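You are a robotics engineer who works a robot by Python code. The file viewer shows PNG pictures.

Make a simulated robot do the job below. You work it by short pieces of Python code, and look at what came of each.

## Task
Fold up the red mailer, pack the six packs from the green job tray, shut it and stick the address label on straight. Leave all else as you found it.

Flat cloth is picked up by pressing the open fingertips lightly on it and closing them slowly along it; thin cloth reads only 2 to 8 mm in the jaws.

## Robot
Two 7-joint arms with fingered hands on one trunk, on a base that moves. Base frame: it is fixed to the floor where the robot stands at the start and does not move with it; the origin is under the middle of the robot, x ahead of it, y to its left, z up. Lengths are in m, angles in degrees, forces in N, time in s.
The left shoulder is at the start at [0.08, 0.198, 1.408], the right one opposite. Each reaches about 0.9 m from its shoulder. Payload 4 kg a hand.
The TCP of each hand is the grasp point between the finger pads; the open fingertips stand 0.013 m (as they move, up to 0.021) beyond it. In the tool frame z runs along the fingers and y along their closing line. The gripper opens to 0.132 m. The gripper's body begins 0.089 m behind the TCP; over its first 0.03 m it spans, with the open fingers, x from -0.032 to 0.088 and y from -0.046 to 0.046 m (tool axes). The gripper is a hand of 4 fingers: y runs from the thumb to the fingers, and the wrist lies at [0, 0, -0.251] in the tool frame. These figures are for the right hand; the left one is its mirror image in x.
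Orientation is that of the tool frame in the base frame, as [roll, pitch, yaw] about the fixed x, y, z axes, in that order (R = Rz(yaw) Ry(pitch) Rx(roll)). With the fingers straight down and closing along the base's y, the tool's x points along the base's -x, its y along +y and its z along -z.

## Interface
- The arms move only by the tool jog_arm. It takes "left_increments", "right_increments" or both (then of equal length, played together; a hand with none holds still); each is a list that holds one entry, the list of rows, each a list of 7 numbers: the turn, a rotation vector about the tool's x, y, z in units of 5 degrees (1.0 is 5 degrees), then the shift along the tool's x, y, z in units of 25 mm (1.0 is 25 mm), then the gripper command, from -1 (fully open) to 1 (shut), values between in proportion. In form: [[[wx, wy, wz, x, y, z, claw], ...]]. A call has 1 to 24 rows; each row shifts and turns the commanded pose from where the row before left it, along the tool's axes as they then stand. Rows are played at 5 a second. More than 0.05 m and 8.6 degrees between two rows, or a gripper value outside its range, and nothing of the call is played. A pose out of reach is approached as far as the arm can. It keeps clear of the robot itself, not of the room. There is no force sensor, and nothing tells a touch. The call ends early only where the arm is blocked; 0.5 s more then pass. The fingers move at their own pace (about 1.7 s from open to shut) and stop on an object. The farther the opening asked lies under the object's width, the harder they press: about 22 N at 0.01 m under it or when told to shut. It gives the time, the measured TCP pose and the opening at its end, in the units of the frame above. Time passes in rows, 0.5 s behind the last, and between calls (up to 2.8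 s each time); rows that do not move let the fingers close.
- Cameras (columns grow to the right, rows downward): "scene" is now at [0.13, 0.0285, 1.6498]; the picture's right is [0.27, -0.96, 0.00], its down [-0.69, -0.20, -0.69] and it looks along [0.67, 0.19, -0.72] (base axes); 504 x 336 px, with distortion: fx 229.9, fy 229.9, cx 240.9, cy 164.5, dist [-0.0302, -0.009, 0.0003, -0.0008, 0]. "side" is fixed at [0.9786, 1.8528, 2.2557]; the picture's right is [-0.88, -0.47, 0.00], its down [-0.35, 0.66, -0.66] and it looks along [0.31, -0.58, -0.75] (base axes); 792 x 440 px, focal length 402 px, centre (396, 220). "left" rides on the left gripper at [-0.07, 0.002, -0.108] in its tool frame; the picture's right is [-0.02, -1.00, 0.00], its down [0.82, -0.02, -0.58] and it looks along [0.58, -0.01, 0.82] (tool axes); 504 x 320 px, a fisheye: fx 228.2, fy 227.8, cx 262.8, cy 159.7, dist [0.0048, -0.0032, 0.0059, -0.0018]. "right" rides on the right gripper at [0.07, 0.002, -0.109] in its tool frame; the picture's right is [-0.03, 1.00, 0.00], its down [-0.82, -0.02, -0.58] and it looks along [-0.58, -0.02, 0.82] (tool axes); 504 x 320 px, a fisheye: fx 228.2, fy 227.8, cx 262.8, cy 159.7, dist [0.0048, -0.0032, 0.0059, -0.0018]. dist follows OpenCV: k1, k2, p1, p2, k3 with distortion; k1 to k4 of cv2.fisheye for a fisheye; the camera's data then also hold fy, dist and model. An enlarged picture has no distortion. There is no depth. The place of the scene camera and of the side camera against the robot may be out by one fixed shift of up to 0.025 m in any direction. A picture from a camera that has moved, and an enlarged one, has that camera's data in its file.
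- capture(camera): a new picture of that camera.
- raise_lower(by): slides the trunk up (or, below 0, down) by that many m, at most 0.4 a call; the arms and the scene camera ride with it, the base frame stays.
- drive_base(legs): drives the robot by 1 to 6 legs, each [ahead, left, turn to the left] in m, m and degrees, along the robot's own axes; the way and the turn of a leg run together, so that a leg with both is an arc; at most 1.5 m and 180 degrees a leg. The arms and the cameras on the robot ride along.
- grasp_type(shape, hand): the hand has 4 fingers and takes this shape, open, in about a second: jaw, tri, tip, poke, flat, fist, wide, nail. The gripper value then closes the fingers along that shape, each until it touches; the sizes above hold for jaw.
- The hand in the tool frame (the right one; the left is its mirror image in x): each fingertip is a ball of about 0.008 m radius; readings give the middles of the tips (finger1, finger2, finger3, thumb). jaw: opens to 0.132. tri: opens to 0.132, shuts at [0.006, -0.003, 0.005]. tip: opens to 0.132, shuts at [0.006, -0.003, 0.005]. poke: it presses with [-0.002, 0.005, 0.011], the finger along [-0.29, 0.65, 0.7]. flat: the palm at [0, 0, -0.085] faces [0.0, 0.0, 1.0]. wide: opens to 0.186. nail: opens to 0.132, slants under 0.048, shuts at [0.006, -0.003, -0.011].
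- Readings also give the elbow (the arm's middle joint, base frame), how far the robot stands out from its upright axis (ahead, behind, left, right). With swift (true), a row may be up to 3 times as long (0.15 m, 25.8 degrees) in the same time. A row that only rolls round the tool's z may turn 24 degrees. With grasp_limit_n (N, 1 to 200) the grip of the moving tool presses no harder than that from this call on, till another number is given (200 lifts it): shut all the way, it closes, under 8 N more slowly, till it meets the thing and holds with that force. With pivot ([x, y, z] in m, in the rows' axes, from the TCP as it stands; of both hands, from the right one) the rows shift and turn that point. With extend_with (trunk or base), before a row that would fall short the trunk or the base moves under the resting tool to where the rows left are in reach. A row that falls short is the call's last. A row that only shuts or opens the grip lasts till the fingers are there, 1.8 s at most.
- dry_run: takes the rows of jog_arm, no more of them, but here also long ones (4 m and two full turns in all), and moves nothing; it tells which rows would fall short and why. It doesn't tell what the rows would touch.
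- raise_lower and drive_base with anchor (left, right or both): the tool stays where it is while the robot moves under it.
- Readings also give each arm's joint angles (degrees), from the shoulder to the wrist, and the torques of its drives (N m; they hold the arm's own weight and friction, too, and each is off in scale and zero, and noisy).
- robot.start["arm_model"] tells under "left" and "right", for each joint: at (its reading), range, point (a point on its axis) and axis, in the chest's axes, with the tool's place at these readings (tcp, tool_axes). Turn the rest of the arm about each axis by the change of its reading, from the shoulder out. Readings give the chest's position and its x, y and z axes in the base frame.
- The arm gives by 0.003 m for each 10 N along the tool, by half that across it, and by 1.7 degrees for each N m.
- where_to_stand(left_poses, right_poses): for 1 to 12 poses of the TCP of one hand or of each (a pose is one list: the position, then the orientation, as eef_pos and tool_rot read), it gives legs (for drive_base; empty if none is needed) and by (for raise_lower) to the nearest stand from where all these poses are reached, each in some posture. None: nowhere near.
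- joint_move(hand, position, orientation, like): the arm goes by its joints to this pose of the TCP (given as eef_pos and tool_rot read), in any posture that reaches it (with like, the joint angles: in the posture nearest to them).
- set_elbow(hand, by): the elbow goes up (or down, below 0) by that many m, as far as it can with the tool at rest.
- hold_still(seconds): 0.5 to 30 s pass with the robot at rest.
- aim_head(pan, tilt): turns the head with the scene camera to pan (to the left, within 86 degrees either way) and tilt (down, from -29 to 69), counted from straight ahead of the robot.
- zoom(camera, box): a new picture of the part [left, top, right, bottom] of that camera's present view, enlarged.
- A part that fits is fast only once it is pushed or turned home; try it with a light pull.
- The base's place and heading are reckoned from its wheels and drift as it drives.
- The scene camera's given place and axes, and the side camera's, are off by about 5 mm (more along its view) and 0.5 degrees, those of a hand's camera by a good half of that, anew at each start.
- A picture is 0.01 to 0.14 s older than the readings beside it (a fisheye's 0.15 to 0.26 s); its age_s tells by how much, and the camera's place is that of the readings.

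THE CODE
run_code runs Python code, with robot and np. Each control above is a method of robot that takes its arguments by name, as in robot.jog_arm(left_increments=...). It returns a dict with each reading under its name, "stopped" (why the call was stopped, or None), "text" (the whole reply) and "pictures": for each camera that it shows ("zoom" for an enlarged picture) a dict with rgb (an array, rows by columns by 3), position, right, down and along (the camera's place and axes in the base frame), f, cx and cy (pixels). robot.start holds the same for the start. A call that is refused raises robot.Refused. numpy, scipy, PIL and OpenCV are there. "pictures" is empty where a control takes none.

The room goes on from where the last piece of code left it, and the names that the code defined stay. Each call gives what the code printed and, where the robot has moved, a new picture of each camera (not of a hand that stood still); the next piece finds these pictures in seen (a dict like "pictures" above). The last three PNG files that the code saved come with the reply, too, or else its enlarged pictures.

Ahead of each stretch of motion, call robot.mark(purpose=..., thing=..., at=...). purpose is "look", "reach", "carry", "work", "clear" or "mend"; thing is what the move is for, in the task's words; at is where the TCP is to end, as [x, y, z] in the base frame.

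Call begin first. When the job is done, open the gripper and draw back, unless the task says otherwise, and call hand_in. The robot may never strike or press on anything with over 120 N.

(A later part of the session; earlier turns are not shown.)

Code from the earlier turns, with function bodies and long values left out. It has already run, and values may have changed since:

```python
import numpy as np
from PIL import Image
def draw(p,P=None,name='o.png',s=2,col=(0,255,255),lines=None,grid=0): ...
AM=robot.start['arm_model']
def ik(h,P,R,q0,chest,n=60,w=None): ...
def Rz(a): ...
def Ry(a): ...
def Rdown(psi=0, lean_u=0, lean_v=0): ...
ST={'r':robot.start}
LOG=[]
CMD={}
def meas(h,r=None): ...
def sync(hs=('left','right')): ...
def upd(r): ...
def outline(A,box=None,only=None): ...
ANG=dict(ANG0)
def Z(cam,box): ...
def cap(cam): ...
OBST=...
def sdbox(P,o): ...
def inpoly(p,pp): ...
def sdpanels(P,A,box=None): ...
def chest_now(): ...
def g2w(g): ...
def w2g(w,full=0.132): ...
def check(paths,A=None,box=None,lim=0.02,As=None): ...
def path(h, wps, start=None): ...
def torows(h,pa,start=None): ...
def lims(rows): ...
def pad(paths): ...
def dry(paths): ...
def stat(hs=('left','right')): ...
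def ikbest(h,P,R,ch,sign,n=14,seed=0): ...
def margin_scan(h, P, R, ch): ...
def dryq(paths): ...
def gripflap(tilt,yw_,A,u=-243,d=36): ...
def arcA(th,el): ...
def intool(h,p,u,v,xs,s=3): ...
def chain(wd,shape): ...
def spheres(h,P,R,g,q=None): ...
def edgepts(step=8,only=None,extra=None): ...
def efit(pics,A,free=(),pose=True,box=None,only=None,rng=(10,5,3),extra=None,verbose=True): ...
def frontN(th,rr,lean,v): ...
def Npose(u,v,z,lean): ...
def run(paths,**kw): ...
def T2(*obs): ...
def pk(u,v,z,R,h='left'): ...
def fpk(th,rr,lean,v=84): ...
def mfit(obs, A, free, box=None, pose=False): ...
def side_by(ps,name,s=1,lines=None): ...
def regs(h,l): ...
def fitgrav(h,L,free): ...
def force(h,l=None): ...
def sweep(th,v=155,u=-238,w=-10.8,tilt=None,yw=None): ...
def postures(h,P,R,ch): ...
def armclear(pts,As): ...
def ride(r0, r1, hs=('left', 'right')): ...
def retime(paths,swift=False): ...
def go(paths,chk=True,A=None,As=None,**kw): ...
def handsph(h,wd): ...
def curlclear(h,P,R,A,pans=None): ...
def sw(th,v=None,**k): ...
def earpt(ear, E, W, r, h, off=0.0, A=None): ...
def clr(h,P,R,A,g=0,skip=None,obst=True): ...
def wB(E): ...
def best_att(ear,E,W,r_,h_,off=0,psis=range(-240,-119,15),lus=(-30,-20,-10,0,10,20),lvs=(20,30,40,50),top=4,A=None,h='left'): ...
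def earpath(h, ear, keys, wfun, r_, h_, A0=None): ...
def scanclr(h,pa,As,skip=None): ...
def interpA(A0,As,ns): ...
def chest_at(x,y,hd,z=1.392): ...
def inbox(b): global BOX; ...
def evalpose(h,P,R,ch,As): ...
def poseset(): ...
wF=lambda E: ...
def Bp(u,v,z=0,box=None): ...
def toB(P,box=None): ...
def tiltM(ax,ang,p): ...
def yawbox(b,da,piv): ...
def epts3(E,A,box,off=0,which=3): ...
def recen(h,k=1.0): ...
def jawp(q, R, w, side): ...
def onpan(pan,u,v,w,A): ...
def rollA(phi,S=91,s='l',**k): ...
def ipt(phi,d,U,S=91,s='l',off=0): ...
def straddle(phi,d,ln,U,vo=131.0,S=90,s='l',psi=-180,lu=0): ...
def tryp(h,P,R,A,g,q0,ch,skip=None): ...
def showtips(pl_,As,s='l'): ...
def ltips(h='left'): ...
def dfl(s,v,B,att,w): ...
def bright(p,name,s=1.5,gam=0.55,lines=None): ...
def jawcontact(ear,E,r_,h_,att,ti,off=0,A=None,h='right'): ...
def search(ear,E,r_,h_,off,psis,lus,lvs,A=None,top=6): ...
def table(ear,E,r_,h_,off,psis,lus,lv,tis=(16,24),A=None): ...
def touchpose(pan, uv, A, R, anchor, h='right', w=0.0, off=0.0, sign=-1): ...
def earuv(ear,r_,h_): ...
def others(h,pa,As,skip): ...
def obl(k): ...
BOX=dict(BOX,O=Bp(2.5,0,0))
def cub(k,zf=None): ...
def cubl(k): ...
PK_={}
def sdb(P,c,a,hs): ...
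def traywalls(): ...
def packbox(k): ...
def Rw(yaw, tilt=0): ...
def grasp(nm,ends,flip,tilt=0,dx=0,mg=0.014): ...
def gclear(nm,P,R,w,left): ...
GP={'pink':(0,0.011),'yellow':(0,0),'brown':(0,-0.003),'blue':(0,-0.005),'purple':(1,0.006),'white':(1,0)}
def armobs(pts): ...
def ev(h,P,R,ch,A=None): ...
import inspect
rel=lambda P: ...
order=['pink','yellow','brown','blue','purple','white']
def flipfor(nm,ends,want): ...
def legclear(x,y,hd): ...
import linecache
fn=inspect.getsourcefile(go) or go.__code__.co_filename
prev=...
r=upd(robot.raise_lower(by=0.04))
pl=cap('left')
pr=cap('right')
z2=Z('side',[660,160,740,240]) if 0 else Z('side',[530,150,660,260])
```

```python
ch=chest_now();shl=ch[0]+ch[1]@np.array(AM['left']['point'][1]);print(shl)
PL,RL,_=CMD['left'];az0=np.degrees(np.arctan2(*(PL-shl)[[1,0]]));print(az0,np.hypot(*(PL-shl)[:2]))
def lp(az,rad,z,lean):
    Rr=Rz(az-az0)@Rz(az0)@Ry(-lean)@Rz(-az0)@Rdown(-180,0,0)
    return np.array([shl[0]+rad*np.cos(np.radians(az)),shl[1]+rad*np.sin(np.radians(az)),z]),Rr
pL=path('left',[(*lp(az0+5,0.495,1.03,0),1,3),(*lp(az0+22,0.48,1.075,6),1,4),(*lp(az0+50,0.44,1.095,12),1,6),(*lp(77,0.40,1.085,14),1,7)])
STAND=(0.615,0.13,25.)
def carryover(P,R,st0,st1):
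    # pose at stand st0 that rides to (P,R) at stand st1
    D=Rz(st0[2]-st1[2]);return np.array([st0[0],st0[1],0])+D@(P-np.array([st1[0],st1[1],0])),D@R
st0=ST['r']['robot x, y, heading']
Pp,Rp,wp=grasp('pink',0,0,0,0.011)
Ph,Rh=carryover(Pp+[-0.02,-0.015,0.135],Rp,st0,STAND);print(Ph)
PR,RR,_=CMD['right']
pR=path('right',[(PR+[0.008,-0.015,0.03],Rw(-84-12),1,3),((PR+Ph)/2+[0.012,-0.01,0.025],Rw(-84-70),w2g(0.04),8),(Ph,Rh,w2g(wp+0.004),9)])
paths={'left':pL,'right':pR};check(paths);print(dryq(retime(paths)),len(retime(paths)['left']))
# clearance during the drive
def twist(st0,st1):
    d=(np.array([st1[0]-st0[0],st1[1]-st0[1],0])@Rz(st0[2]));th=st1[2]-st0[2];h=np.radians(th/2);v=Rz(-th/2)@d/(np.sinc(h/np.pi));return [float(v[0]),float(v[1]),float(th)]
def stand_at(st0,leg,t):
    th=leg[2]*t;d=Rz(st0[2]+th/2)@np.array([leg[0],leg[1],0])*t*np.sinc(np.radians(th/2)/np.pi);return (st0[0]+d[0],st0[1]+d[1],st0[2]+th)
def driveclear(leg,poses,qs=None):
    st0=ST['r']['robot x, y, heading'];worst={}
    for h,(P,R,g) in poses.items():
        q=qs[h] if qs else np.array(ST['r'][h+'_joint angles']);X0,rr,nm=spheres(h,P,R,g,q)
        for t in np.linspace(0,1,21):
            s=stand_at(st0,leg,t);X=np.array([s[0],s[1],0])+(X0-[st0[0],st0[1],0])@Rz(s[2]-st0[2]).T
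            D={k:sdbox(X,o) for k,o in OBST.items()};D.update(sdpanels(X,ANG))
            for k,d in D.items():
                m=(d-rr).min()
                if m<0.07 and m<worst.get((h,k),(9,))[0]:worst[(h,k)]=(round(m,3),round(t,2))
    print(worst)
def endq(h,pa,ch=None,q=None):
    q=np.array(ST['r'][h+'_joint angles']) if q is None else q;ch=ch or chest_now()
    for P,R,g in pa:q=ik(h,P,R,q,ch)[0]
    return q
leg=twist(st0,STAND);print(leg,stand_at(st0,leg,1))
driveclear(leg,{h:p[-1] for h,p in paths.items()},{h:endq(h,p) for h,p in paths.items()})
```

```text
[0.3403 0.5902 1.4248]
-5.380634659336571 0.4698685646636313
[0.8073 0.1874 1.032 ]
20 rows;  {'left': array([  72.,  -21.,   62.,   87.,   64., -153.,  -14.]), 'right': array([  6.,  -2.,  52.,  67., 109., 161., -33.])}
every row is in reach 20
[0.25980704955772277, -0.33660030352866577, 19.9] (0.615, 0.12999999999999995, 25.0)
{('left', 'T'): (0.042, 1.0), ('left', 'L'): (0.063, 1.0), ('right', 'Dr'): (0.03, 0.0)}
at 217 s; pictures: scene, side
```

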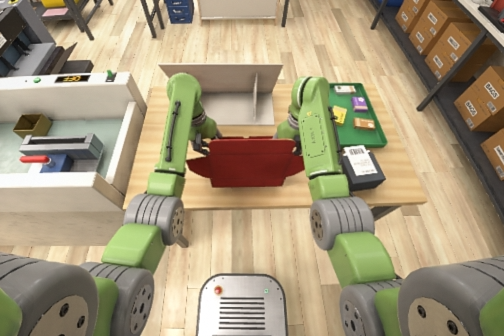

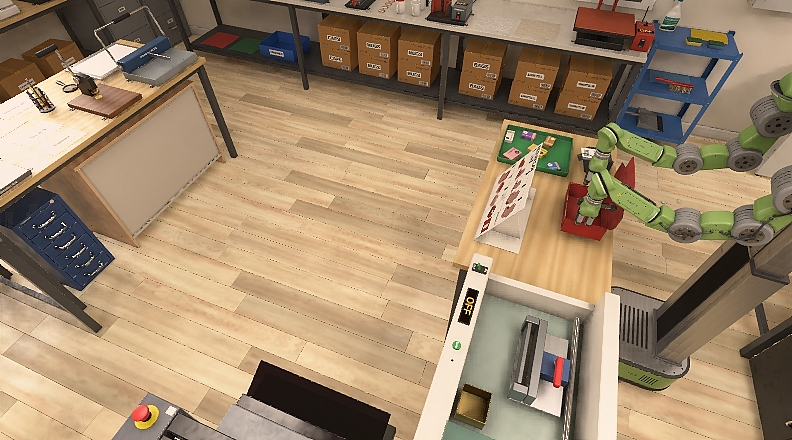

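```python
pL=path('left',[(*lp(az0+5,0.495,1.03,0),1,3),(*lp(az0+23,0.48,1.075,6),1,4),(*lp(az0+54,0.44,1.095,12),1,6),(*lp(85,0.41,1.085,14),1,7)])
paths={'left':pL,'right':pR}
robot.mark(purpose='reach',thing='pink pack',at=[float(a) for a in Pp])
r=go(paths)
if r and not r['stopped']:
    st0=ST['r']['robot x, y, heading'];leg=twist(st0,STAND)
    driveclear(leg,{h:(*meas(h),CMD[h][2]) for h in('left','right')})
    z2=Z('side',[530,110,660,260]);draw(z2,None,'c.png',1.5)
    PRE_DRIVE={'side':z2,'scene':cap('scene'),'BOX':dict(BOX),'st':st0}
```

```text
20 rows;  {'left': array([  80.,  -18.,   61.,   85.,   64., -152.,  -15.]), 'right': array([  6.,  -2.,  52.,  67., 109., 161., -33.])}
left B [-366.5  614.7  205.2] err [ 2.1 -0.2  2.3] [ 0.2  0.2 -0.2] w 0.0 q [79.8, -23.9, 70.4, 79.1, 57.7, -145.1, -20.8] elb [-429.  293.  301.]
right B [ -25.4 -238.3  150.1] err [-2.1 -1.8  0.2] [-0.4 -0.3 -0. ] w 0.0746 q [6.5, -1.7, 49.0, 71.0, 105.6, 163.7, -36.2] elb [-310. -199.  291.]
{('left', 'T'): (0.054, 1.0), ('right', 'Dr'): (0.03, 0.0)}
at 222 s; pictures: scene, right, left, side, c.png
```

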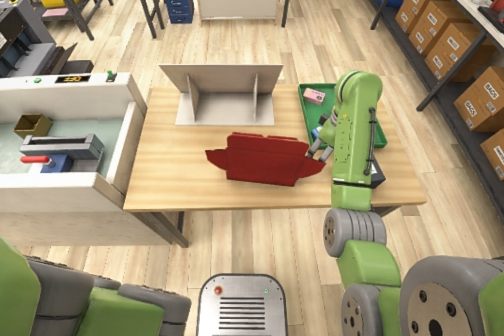

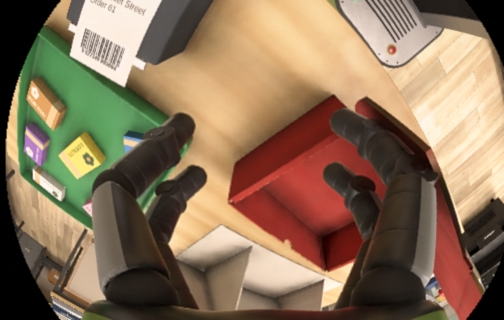

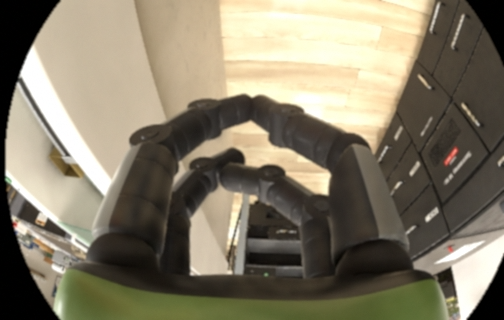

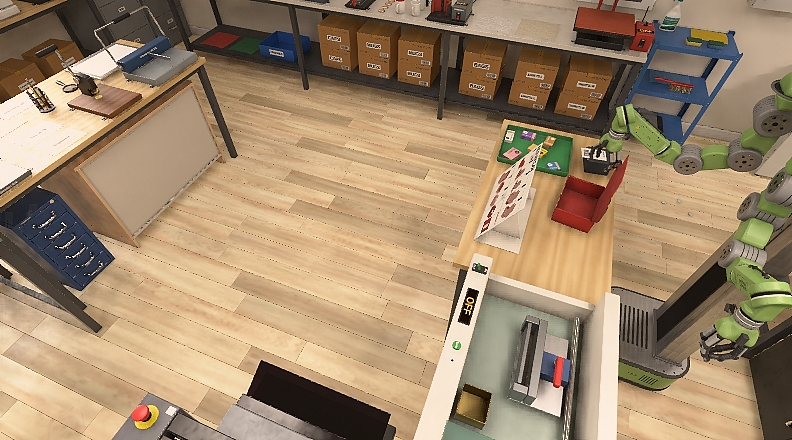

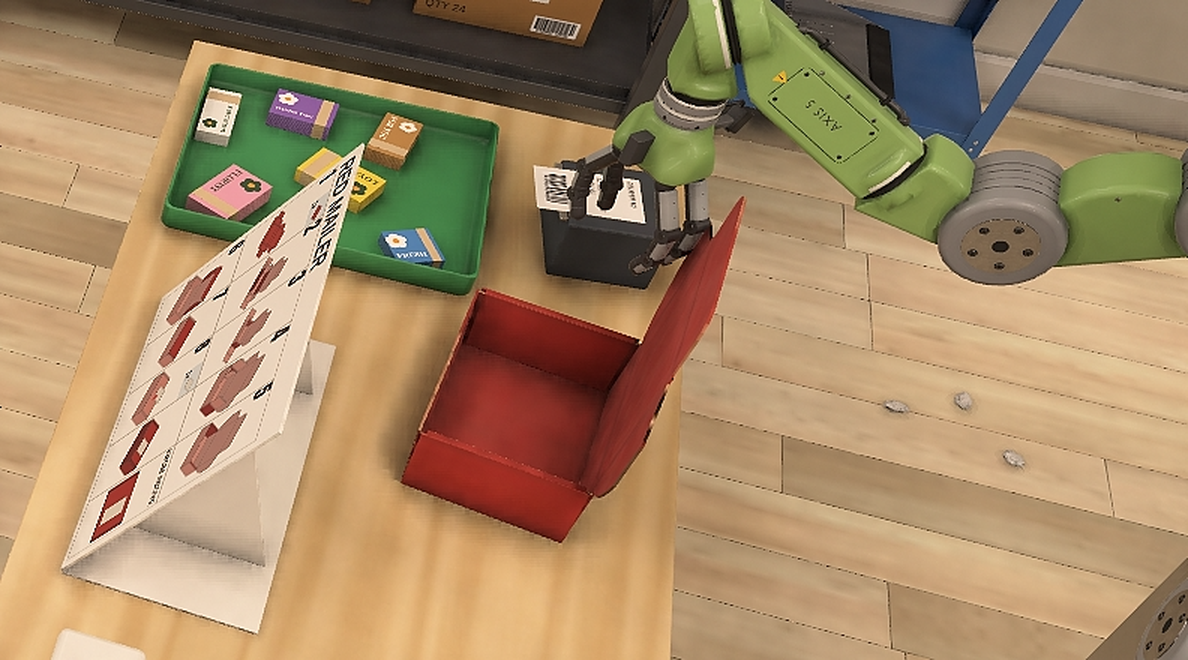

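```python
sc=Z('scene',[185,115,345,205]);draw(sc,None,'a.png',2.2,lines=outline(ANG,only=['F','B','Sl','Sr','L','T','Dl','Dr']))
pr=cap('right');draw(pr,None,'b.png',2.2,lines=outline(ANG,only=['F','B','Sl','Sr','L','T','Dl','Dr']))
z3=Z('side',[545,145,640,240]);draw(z3,None,'c.png',2.2)
print(ST['r']['left_fingertips'],ST['r']['right_fingertips'])
```

```text
[[-0.0171, 0.0072, 0.0044], [0.0174, 0.0138, 0.0069], [0.018, 0.0132, -0.01], [-0.0183, -0.003, 0.0039]] [[0.0171, 0.0449, 0.006], [-0.0184, 0.0455, 0.0052], [-0.0182, -0.0447, 0.0061], [0.0179, -0.0451, 0.0051]]
at 222 s; pictures: a.png, b.png, c.png
```

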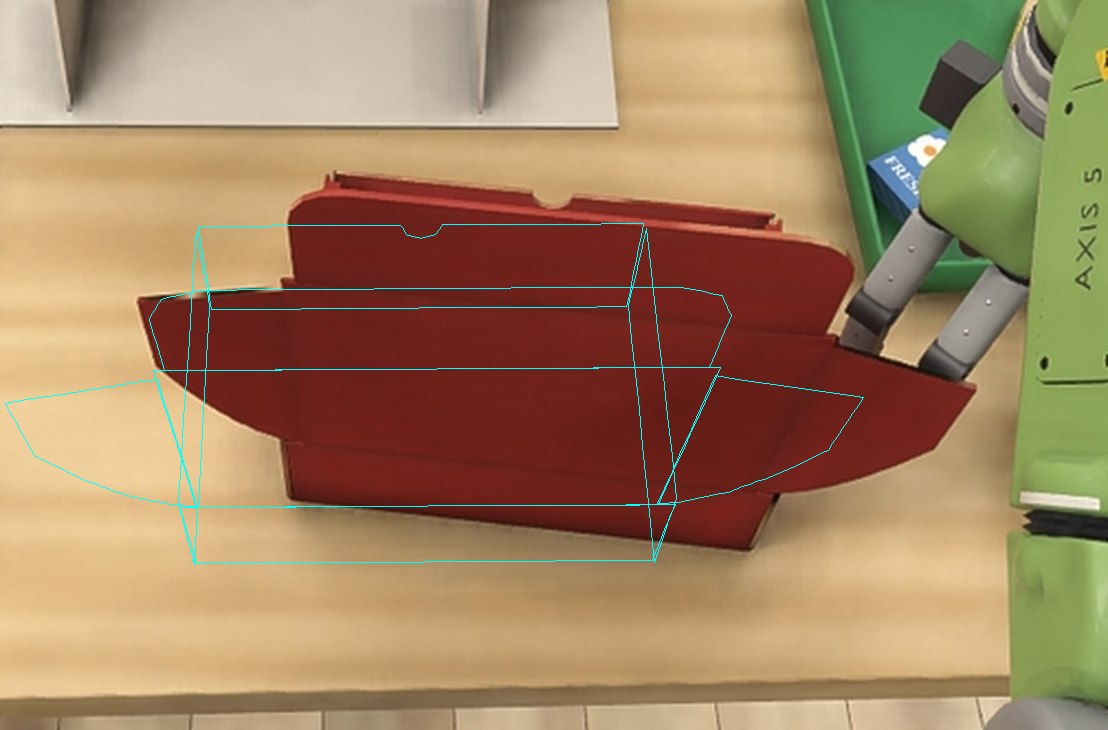

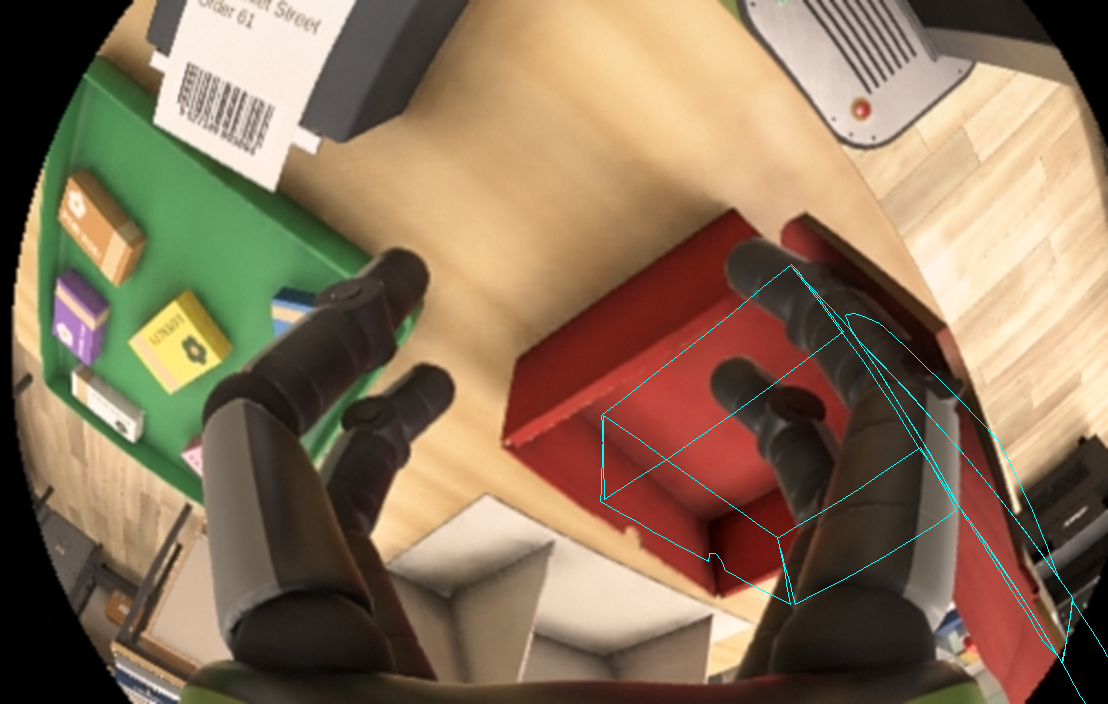

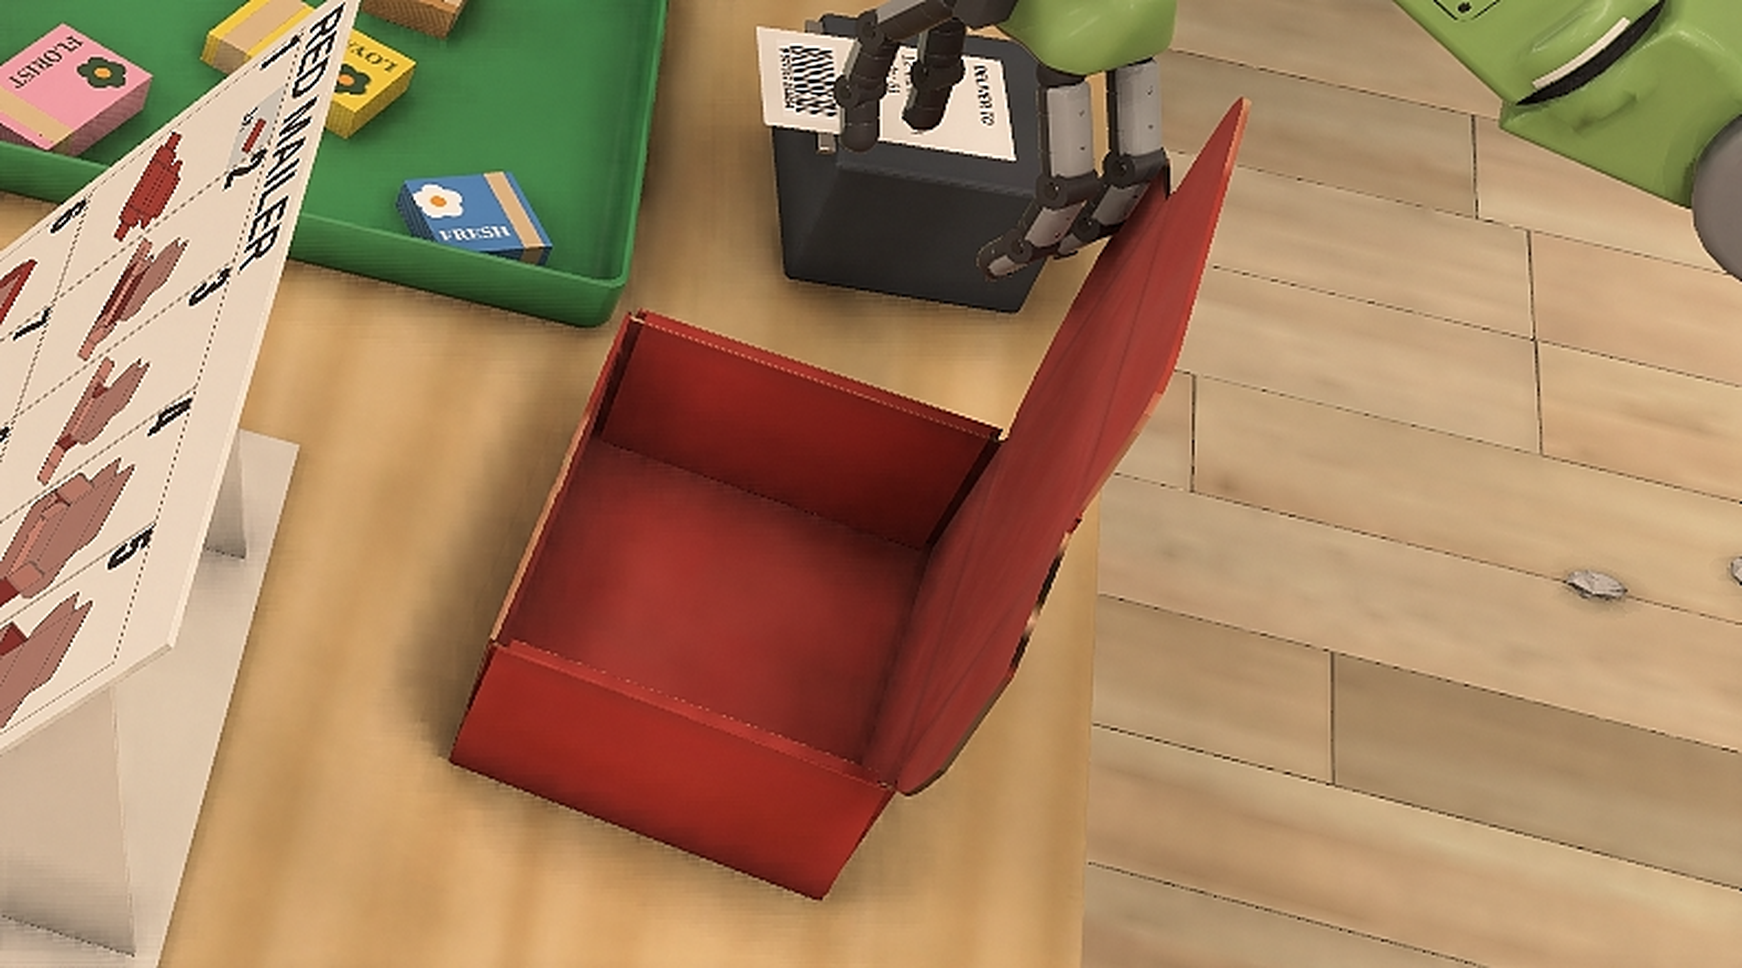

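```python
obs=[(sc,2.2,'base',(-80,120.5),(290,498)),(sc,2.2,'base',(-80,-120.5),(752,549)),(sc,2.2,'F',(152.5,118.5),(335,173)),(sc,2.2,'F',(152.5,-118.5),(773,214)),
(sc,2.2,'L',(-308,110.5),(282,279)),(sc,2.2,'L',(-308,-110.5),(838,336)),(sc,2.2,'Dl',(-278,174.5),(138,299)),(sc,2.2,'Dr',(-278,-174.5),(976,386)),(sc,2.2,'Dl',(-221,174.5),(157,368)),(sc,2.2,'Dr',(-221,-174.5),(934,449)),
(sc,2.2,'T',(-374.5,84),(335,193)),(sc,2.2,'T',(-374.5,-84),(800,240)),(pr,2.2,'base',(-80,-120.5),(733,209)),(pr,2.2,'base',(80,-120.5),(517,360)),(pr,2.2,'Sr',(80,-194),(503,442))]
BOX_old=dict(BOX);ANG_old=dict(ANG)
A2,b2=mfit(obs,ANG,['F','B','L','T','Dl','Dr'],pose=True);print(b2)
with inbox(b2):
    print({k:round(v) for k,v in clr('right',*meas('right'),A2,CMD['right'][2]).items() if v<80})
    draw(sc,None,'a.png',2.2,lines=outline(A2,only=['F','B','Sl','Sr','L','T','Dl','Dr']));draw(pr,None,'b.png',2.2,lines=outline(A2,only=['F','B','Sl','Sr','L','T','Dl','Dr']))
scanclr('right',pR,[ANG]);scanclr('left',pL,[ANG])
print([(l['time']) for l in LOG[-4:]])
```

```text
[ 21.3 -60.2  -7.6] {'F': 86.7, 'B': 81.5, 'L': 7.6, 'T': -3.3, 'Dl': 1.7, 'Dr': 2.5} [ 1.   0.6 -1.7  0.9  0.1 -0.6  0.7  0.6 -0.1 -0.1 -0.8  0.1 -0.3 -0.  -0.1 -0.3 -0.9 -0.3  0.1  0.3  2.   0.3  2.3  0.1  0.8  1.7  0.2  0.8 -0.3
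  1. ]
{'O': array([0.8335, 0.3673, 0.8821]), 'a': -1.6404416427208561}
{'B': 78, 'L': 34, 'T': 44, 'BEr': 66, 'Sr': 65, 'Rr': 65, 'Ir': 67, 'Dr': 2}
0:Rr31 1:Sr42 2:Sr49 3:Sr53 4:Sr57 5:Dr55 6:Dr50 7:Dr46 8:Dr43 9:Dr40 10:Dr37 11:Dr35 12:Dr33 13:Dr32 14:Dr31 15:Dr32 16:Dr32 17:Dr34 18:Dr34 19:Dr30
0:Rl35 1:Sl50 2:Sl66 3:Dl82 4:Dl94 5:Dl113 6:Dl134 7:machine105 8:machine76 9:machine58 10:machine53 11:machine54 12:machine54 13:machine57 14:machine69 15:machine87 16:machine114 17:machine146 18:machine180 19:machine210
[212.8, 215.7, 216.8, 222.0]
at 222 s; pictures: a.png, b.png
```

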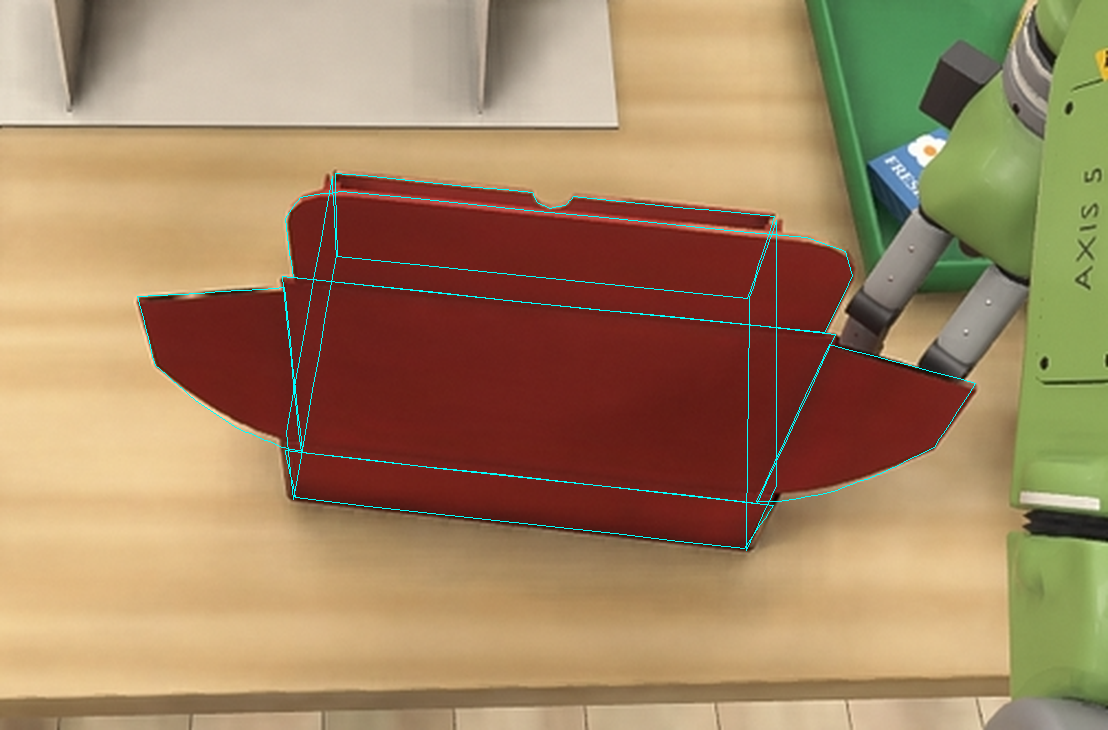

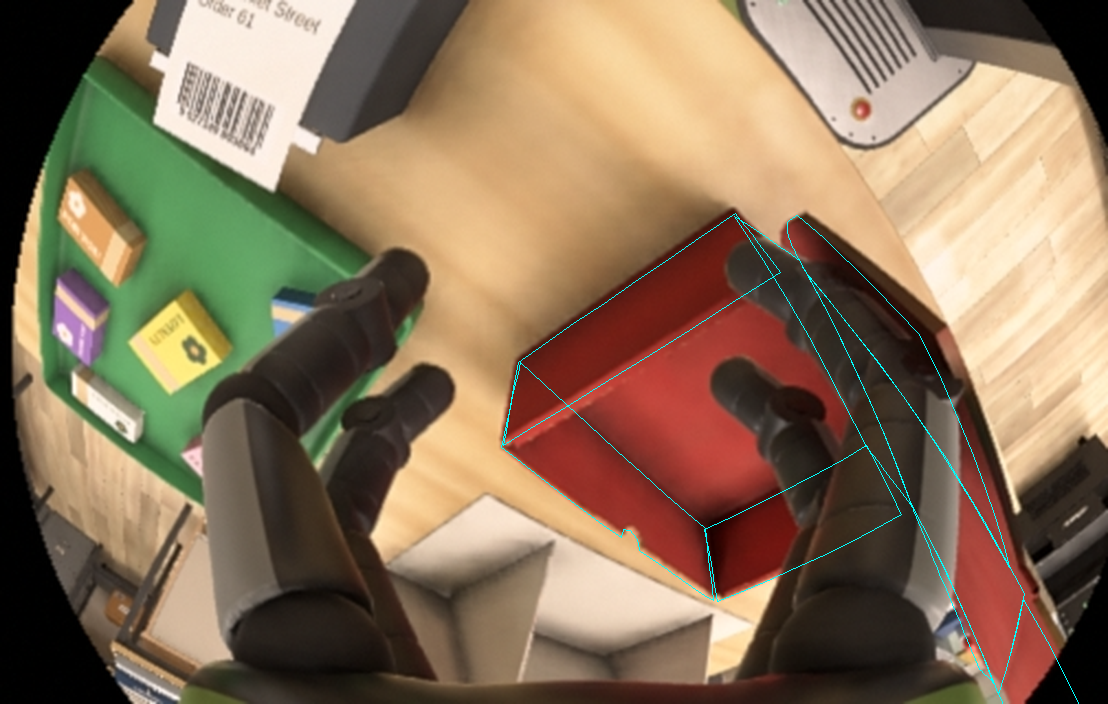

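```python
b_up=dict(BOX_old);b_up['O']=BOX_old['O']+[0,0,0.024]
im1=draw(pl,None,'a.png',1.6,lines=outline(ANG_old,box=BOX_old,only=['F','B','Sl','Sr','Ir']));im2=draw(pl,None,'a.png',1.6,lines=outline(ANG_old,box=b_up,only=['F','B','Sl','Sr','Ir']))
im=Image.new('RGB',(im1.width*2,im1.height));im.paste(im1,(0,0));im.paste(im2,(im1.width,0));im.save('a.png')
BOX=b2;ANG=A2
draw(z3,None,'b.png',1.5,lines=outline(ANG,only=['F','B','Sl','Sr','L','T','Dl','Dr']))
st0=ST['r']['robot x, y, heading'];leg=twist(st0,STAND)
driveclear(leg,{h:(*meas(h),CMD[h][2]) for h in('left','right')})
X0,rr,nm=spheres('right',*meas('right'),CMD['right'][2],np.array(ST['r']['right_joint angles']))
for t in np.linspace(0,0.5,11):
    s=stand_at(st0,leg,t);X=np.array([s[0],s[1],0])+(X0-[st0[0],st0[1],0])@Rz(s[2]-st0[2]).T;D=sdpanels(X,ANG)
    print(round(t,2),{p:round(min((d-rr)[nm==p].min() for d in D.values())*1000) for p in set(nm)})
ch=chest_at(*STAND,1.425);print([ev('right',Bp(u,v,z),Rw(180+BOX['a']),ch) for u,v,z in((8,48,14),(8,-48,14),(3,48,50),(3,-48,50),(3,48,110),(3,-48,110))])
```

```text
{('right', 'L'): (0.034, 0.0), ('right', 'T'): (0.044, 0.0), ('right', 'BEr'): (0.066, 0.0), ('right', 'Sr'): (0.065, 0.0), ('right', 'Rr'): (0.065, 0.0), ('right', 'Ir'): (0.067, 0.0), ('right', 'Dr'): (0.002, 0.0)}
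0.0 {'arm': 65, 'body': 49, 'fing': 2, 'tip': 7}
0.05 {'arm': 68, 'body': 62, 'fing': 20, 'tip': 24}
0.1 {'arm': 69, 'body': 76, 'fing': 37, 'tip': 42}
0.15 {'arm': 72, 'body': 92, 'fing': 56, 'tip': 61}
0.2 {'arm': 79, 'body': 108, 'fing': 75, 'tip': 75}
0.25 {'arm': 78, 'body': 125, 'fing': 92, 'tip': 77}
0.3 {'arm': 79, 'body': 142, 'fing': 94, 'tip': 80}
0.35 {'arm': 83, 'body': 160, 'fing': 96, 'tip': 83}
0.4 {'arm': 84, 'body': 178, 'fing': 99, 'tip': 86}
0.45 {'arm': 81, 'body': 185, 'fing': 103, 'tip': 93}
0.5 {'arm': 80, 'body': 191, 'fing': 110, 'tip': 102}
[(24, 39), (34, 48), (25, 39), (37, 48), (36, 49), (57, 62)]
at 222 s; pictures: a.png, b.png
```

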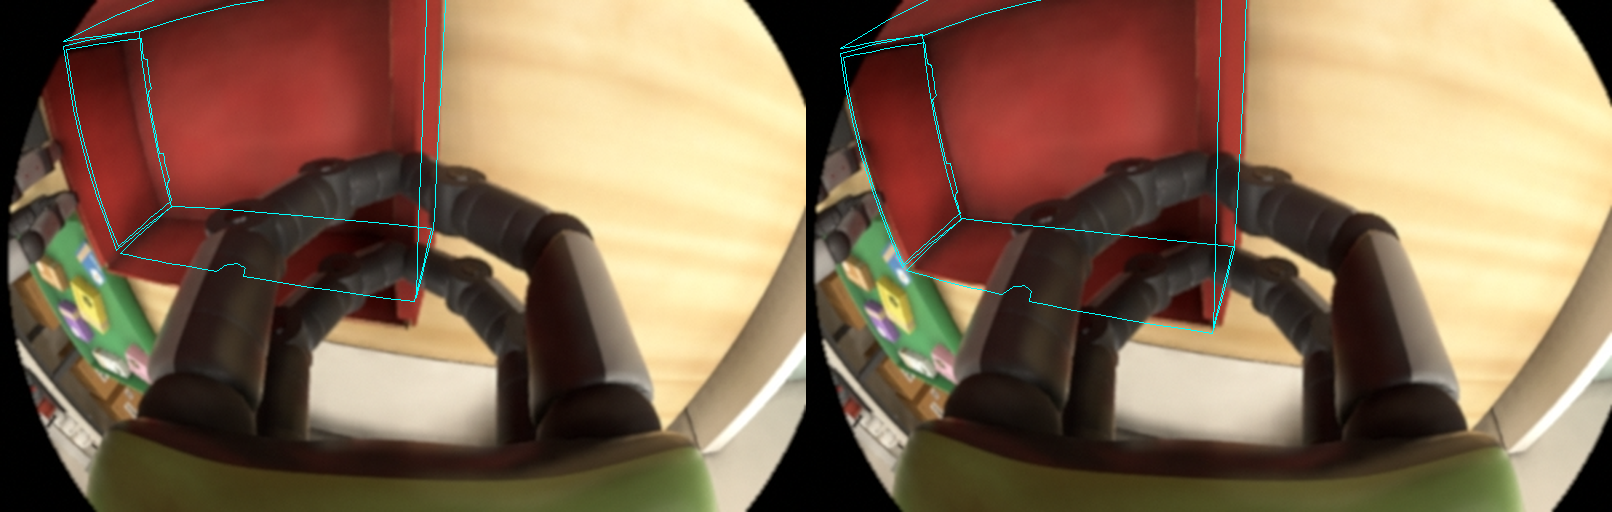

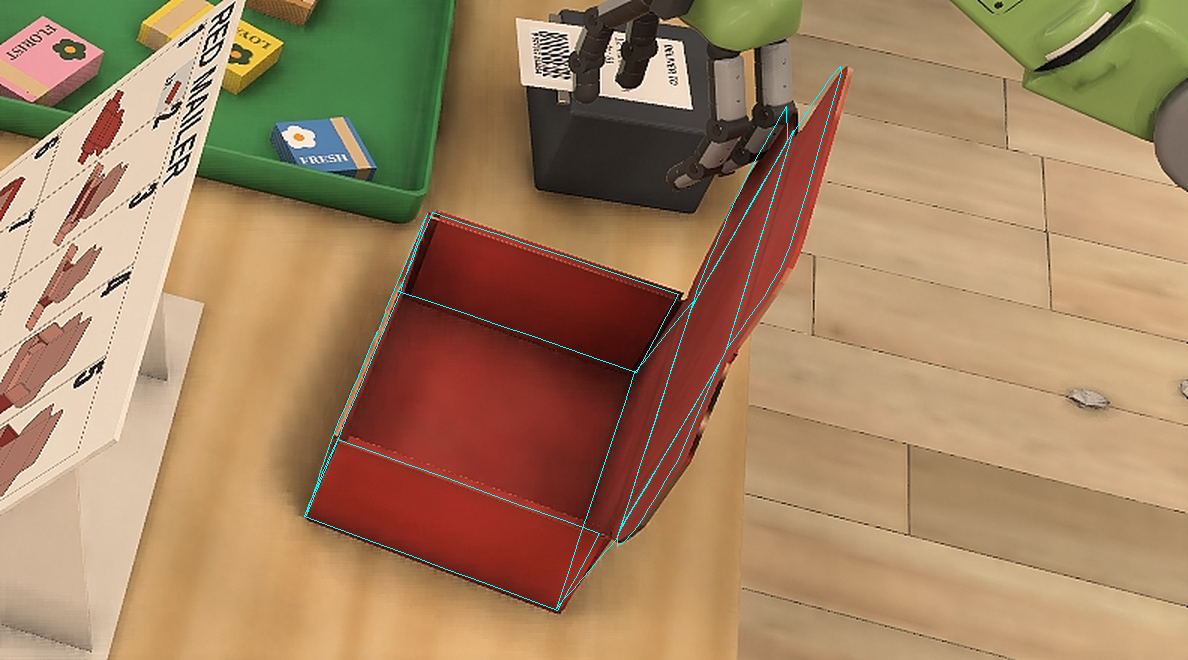

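```python
PRE_DRIVE['BOX']=dict(BOX)
robot.mark(purpose='reach',thing='pink pack',at=[float(a) for a in Pp])
r=upd(robot.drive_base(legs=[leg]));print(r['stopped'],r['robot x, y, heading'],r['chest position'],r['time']);sync();stat()
sc=cap('scene');pr=cap('right')
L=sum([cubl(k) for k in PK_.values()],[])+outline(ANG,only=['F','B','Sl','Sr','L','T','Dl','Dr'])
draw(sc,None,'a.png',2.5,lines=L);draw(pr,None,'b.png',2.5,lines=L)
```

```text
None [0.6125, 0.1215, 24.8] [0.6162, 0.1201, 1.4261] 225.3
left B [-343.5  351.4  205.2] err [0. 0. 0.] [0. 0. 0.] w 0.0 q [79.8, -23.8, 70.3, 79.1, 57.7, -145.1, -20.8] elb [-251.   32.  300.]
right B [ 352.  -249.2  149.3] err [0. 0. 0.] [0. 0. 0.] w 0.0746 q [6.4, -1.8, 49.1, 71.0, 105.5, 163.7, -36.2] elb [  79. -346.  288.]
at 225 s; pictures: scene, right, left, side, a.png, b.png
```

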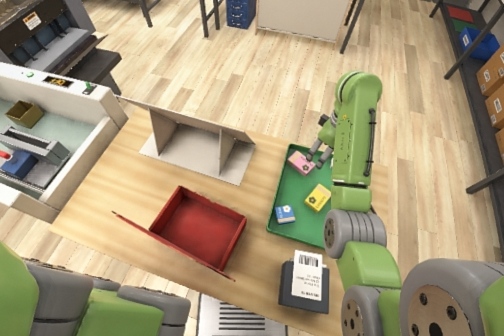

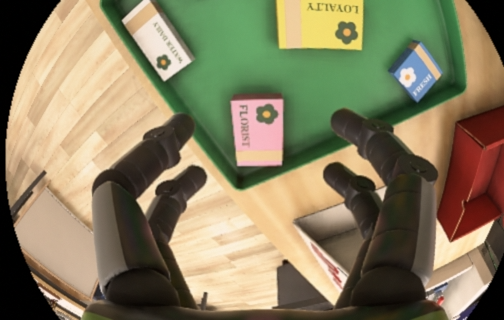

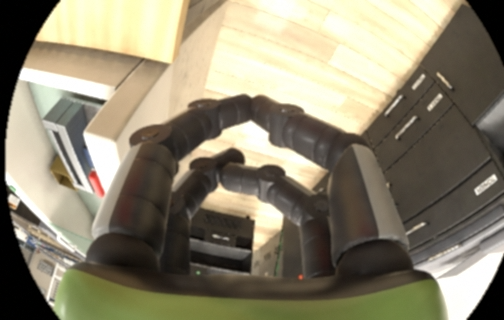

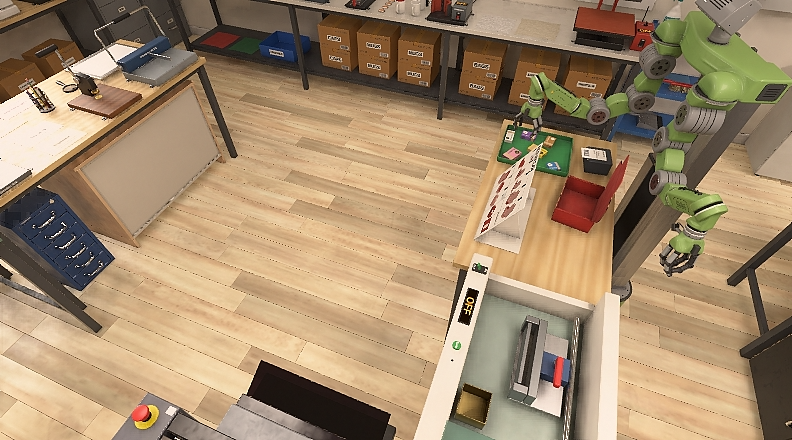

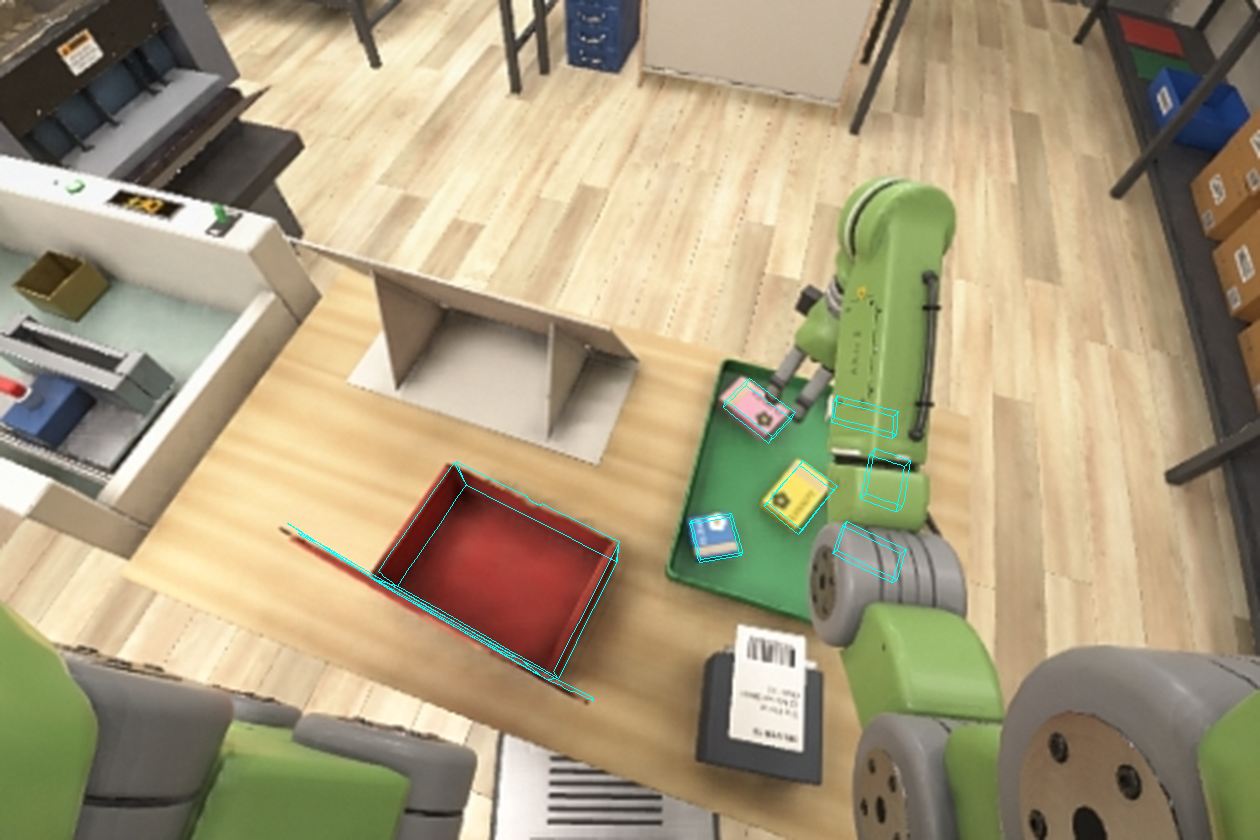

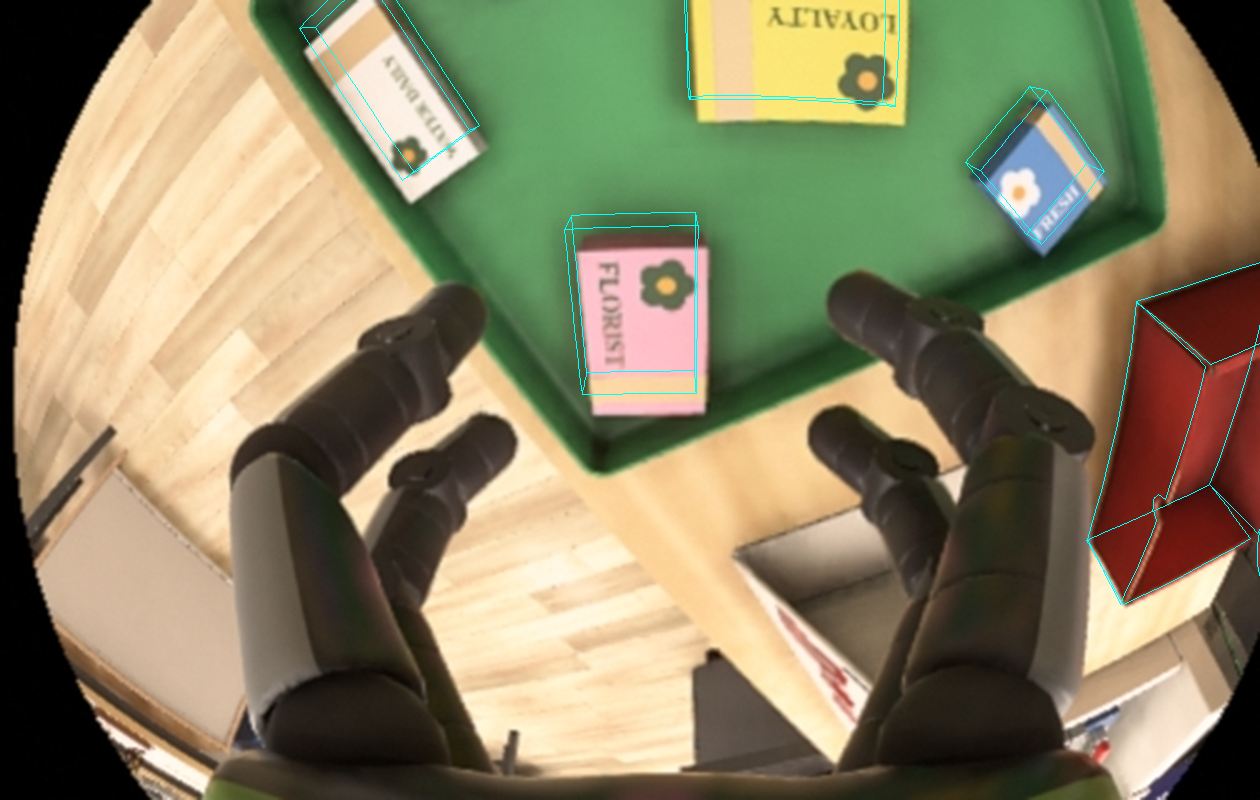

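```python
zr=Z('right',[90,0,330,200]);draw(zr,None,'a.png',3)
zs=Z('scene',[255,135,345,255]);draw(zs,None,'b.png',3)
zb=Z('scene',[105,175,265,290]);draw(zb,None,'c.png',2.5)
print(zr['rgb'].shape,zs['rgb'].shape,zb['rgb'].shape)
```

```text
(504, 504, 3) (332, 504, 3) (332, 504, 3)
at 225 s; pictures: a.png, b.png, c.png
```

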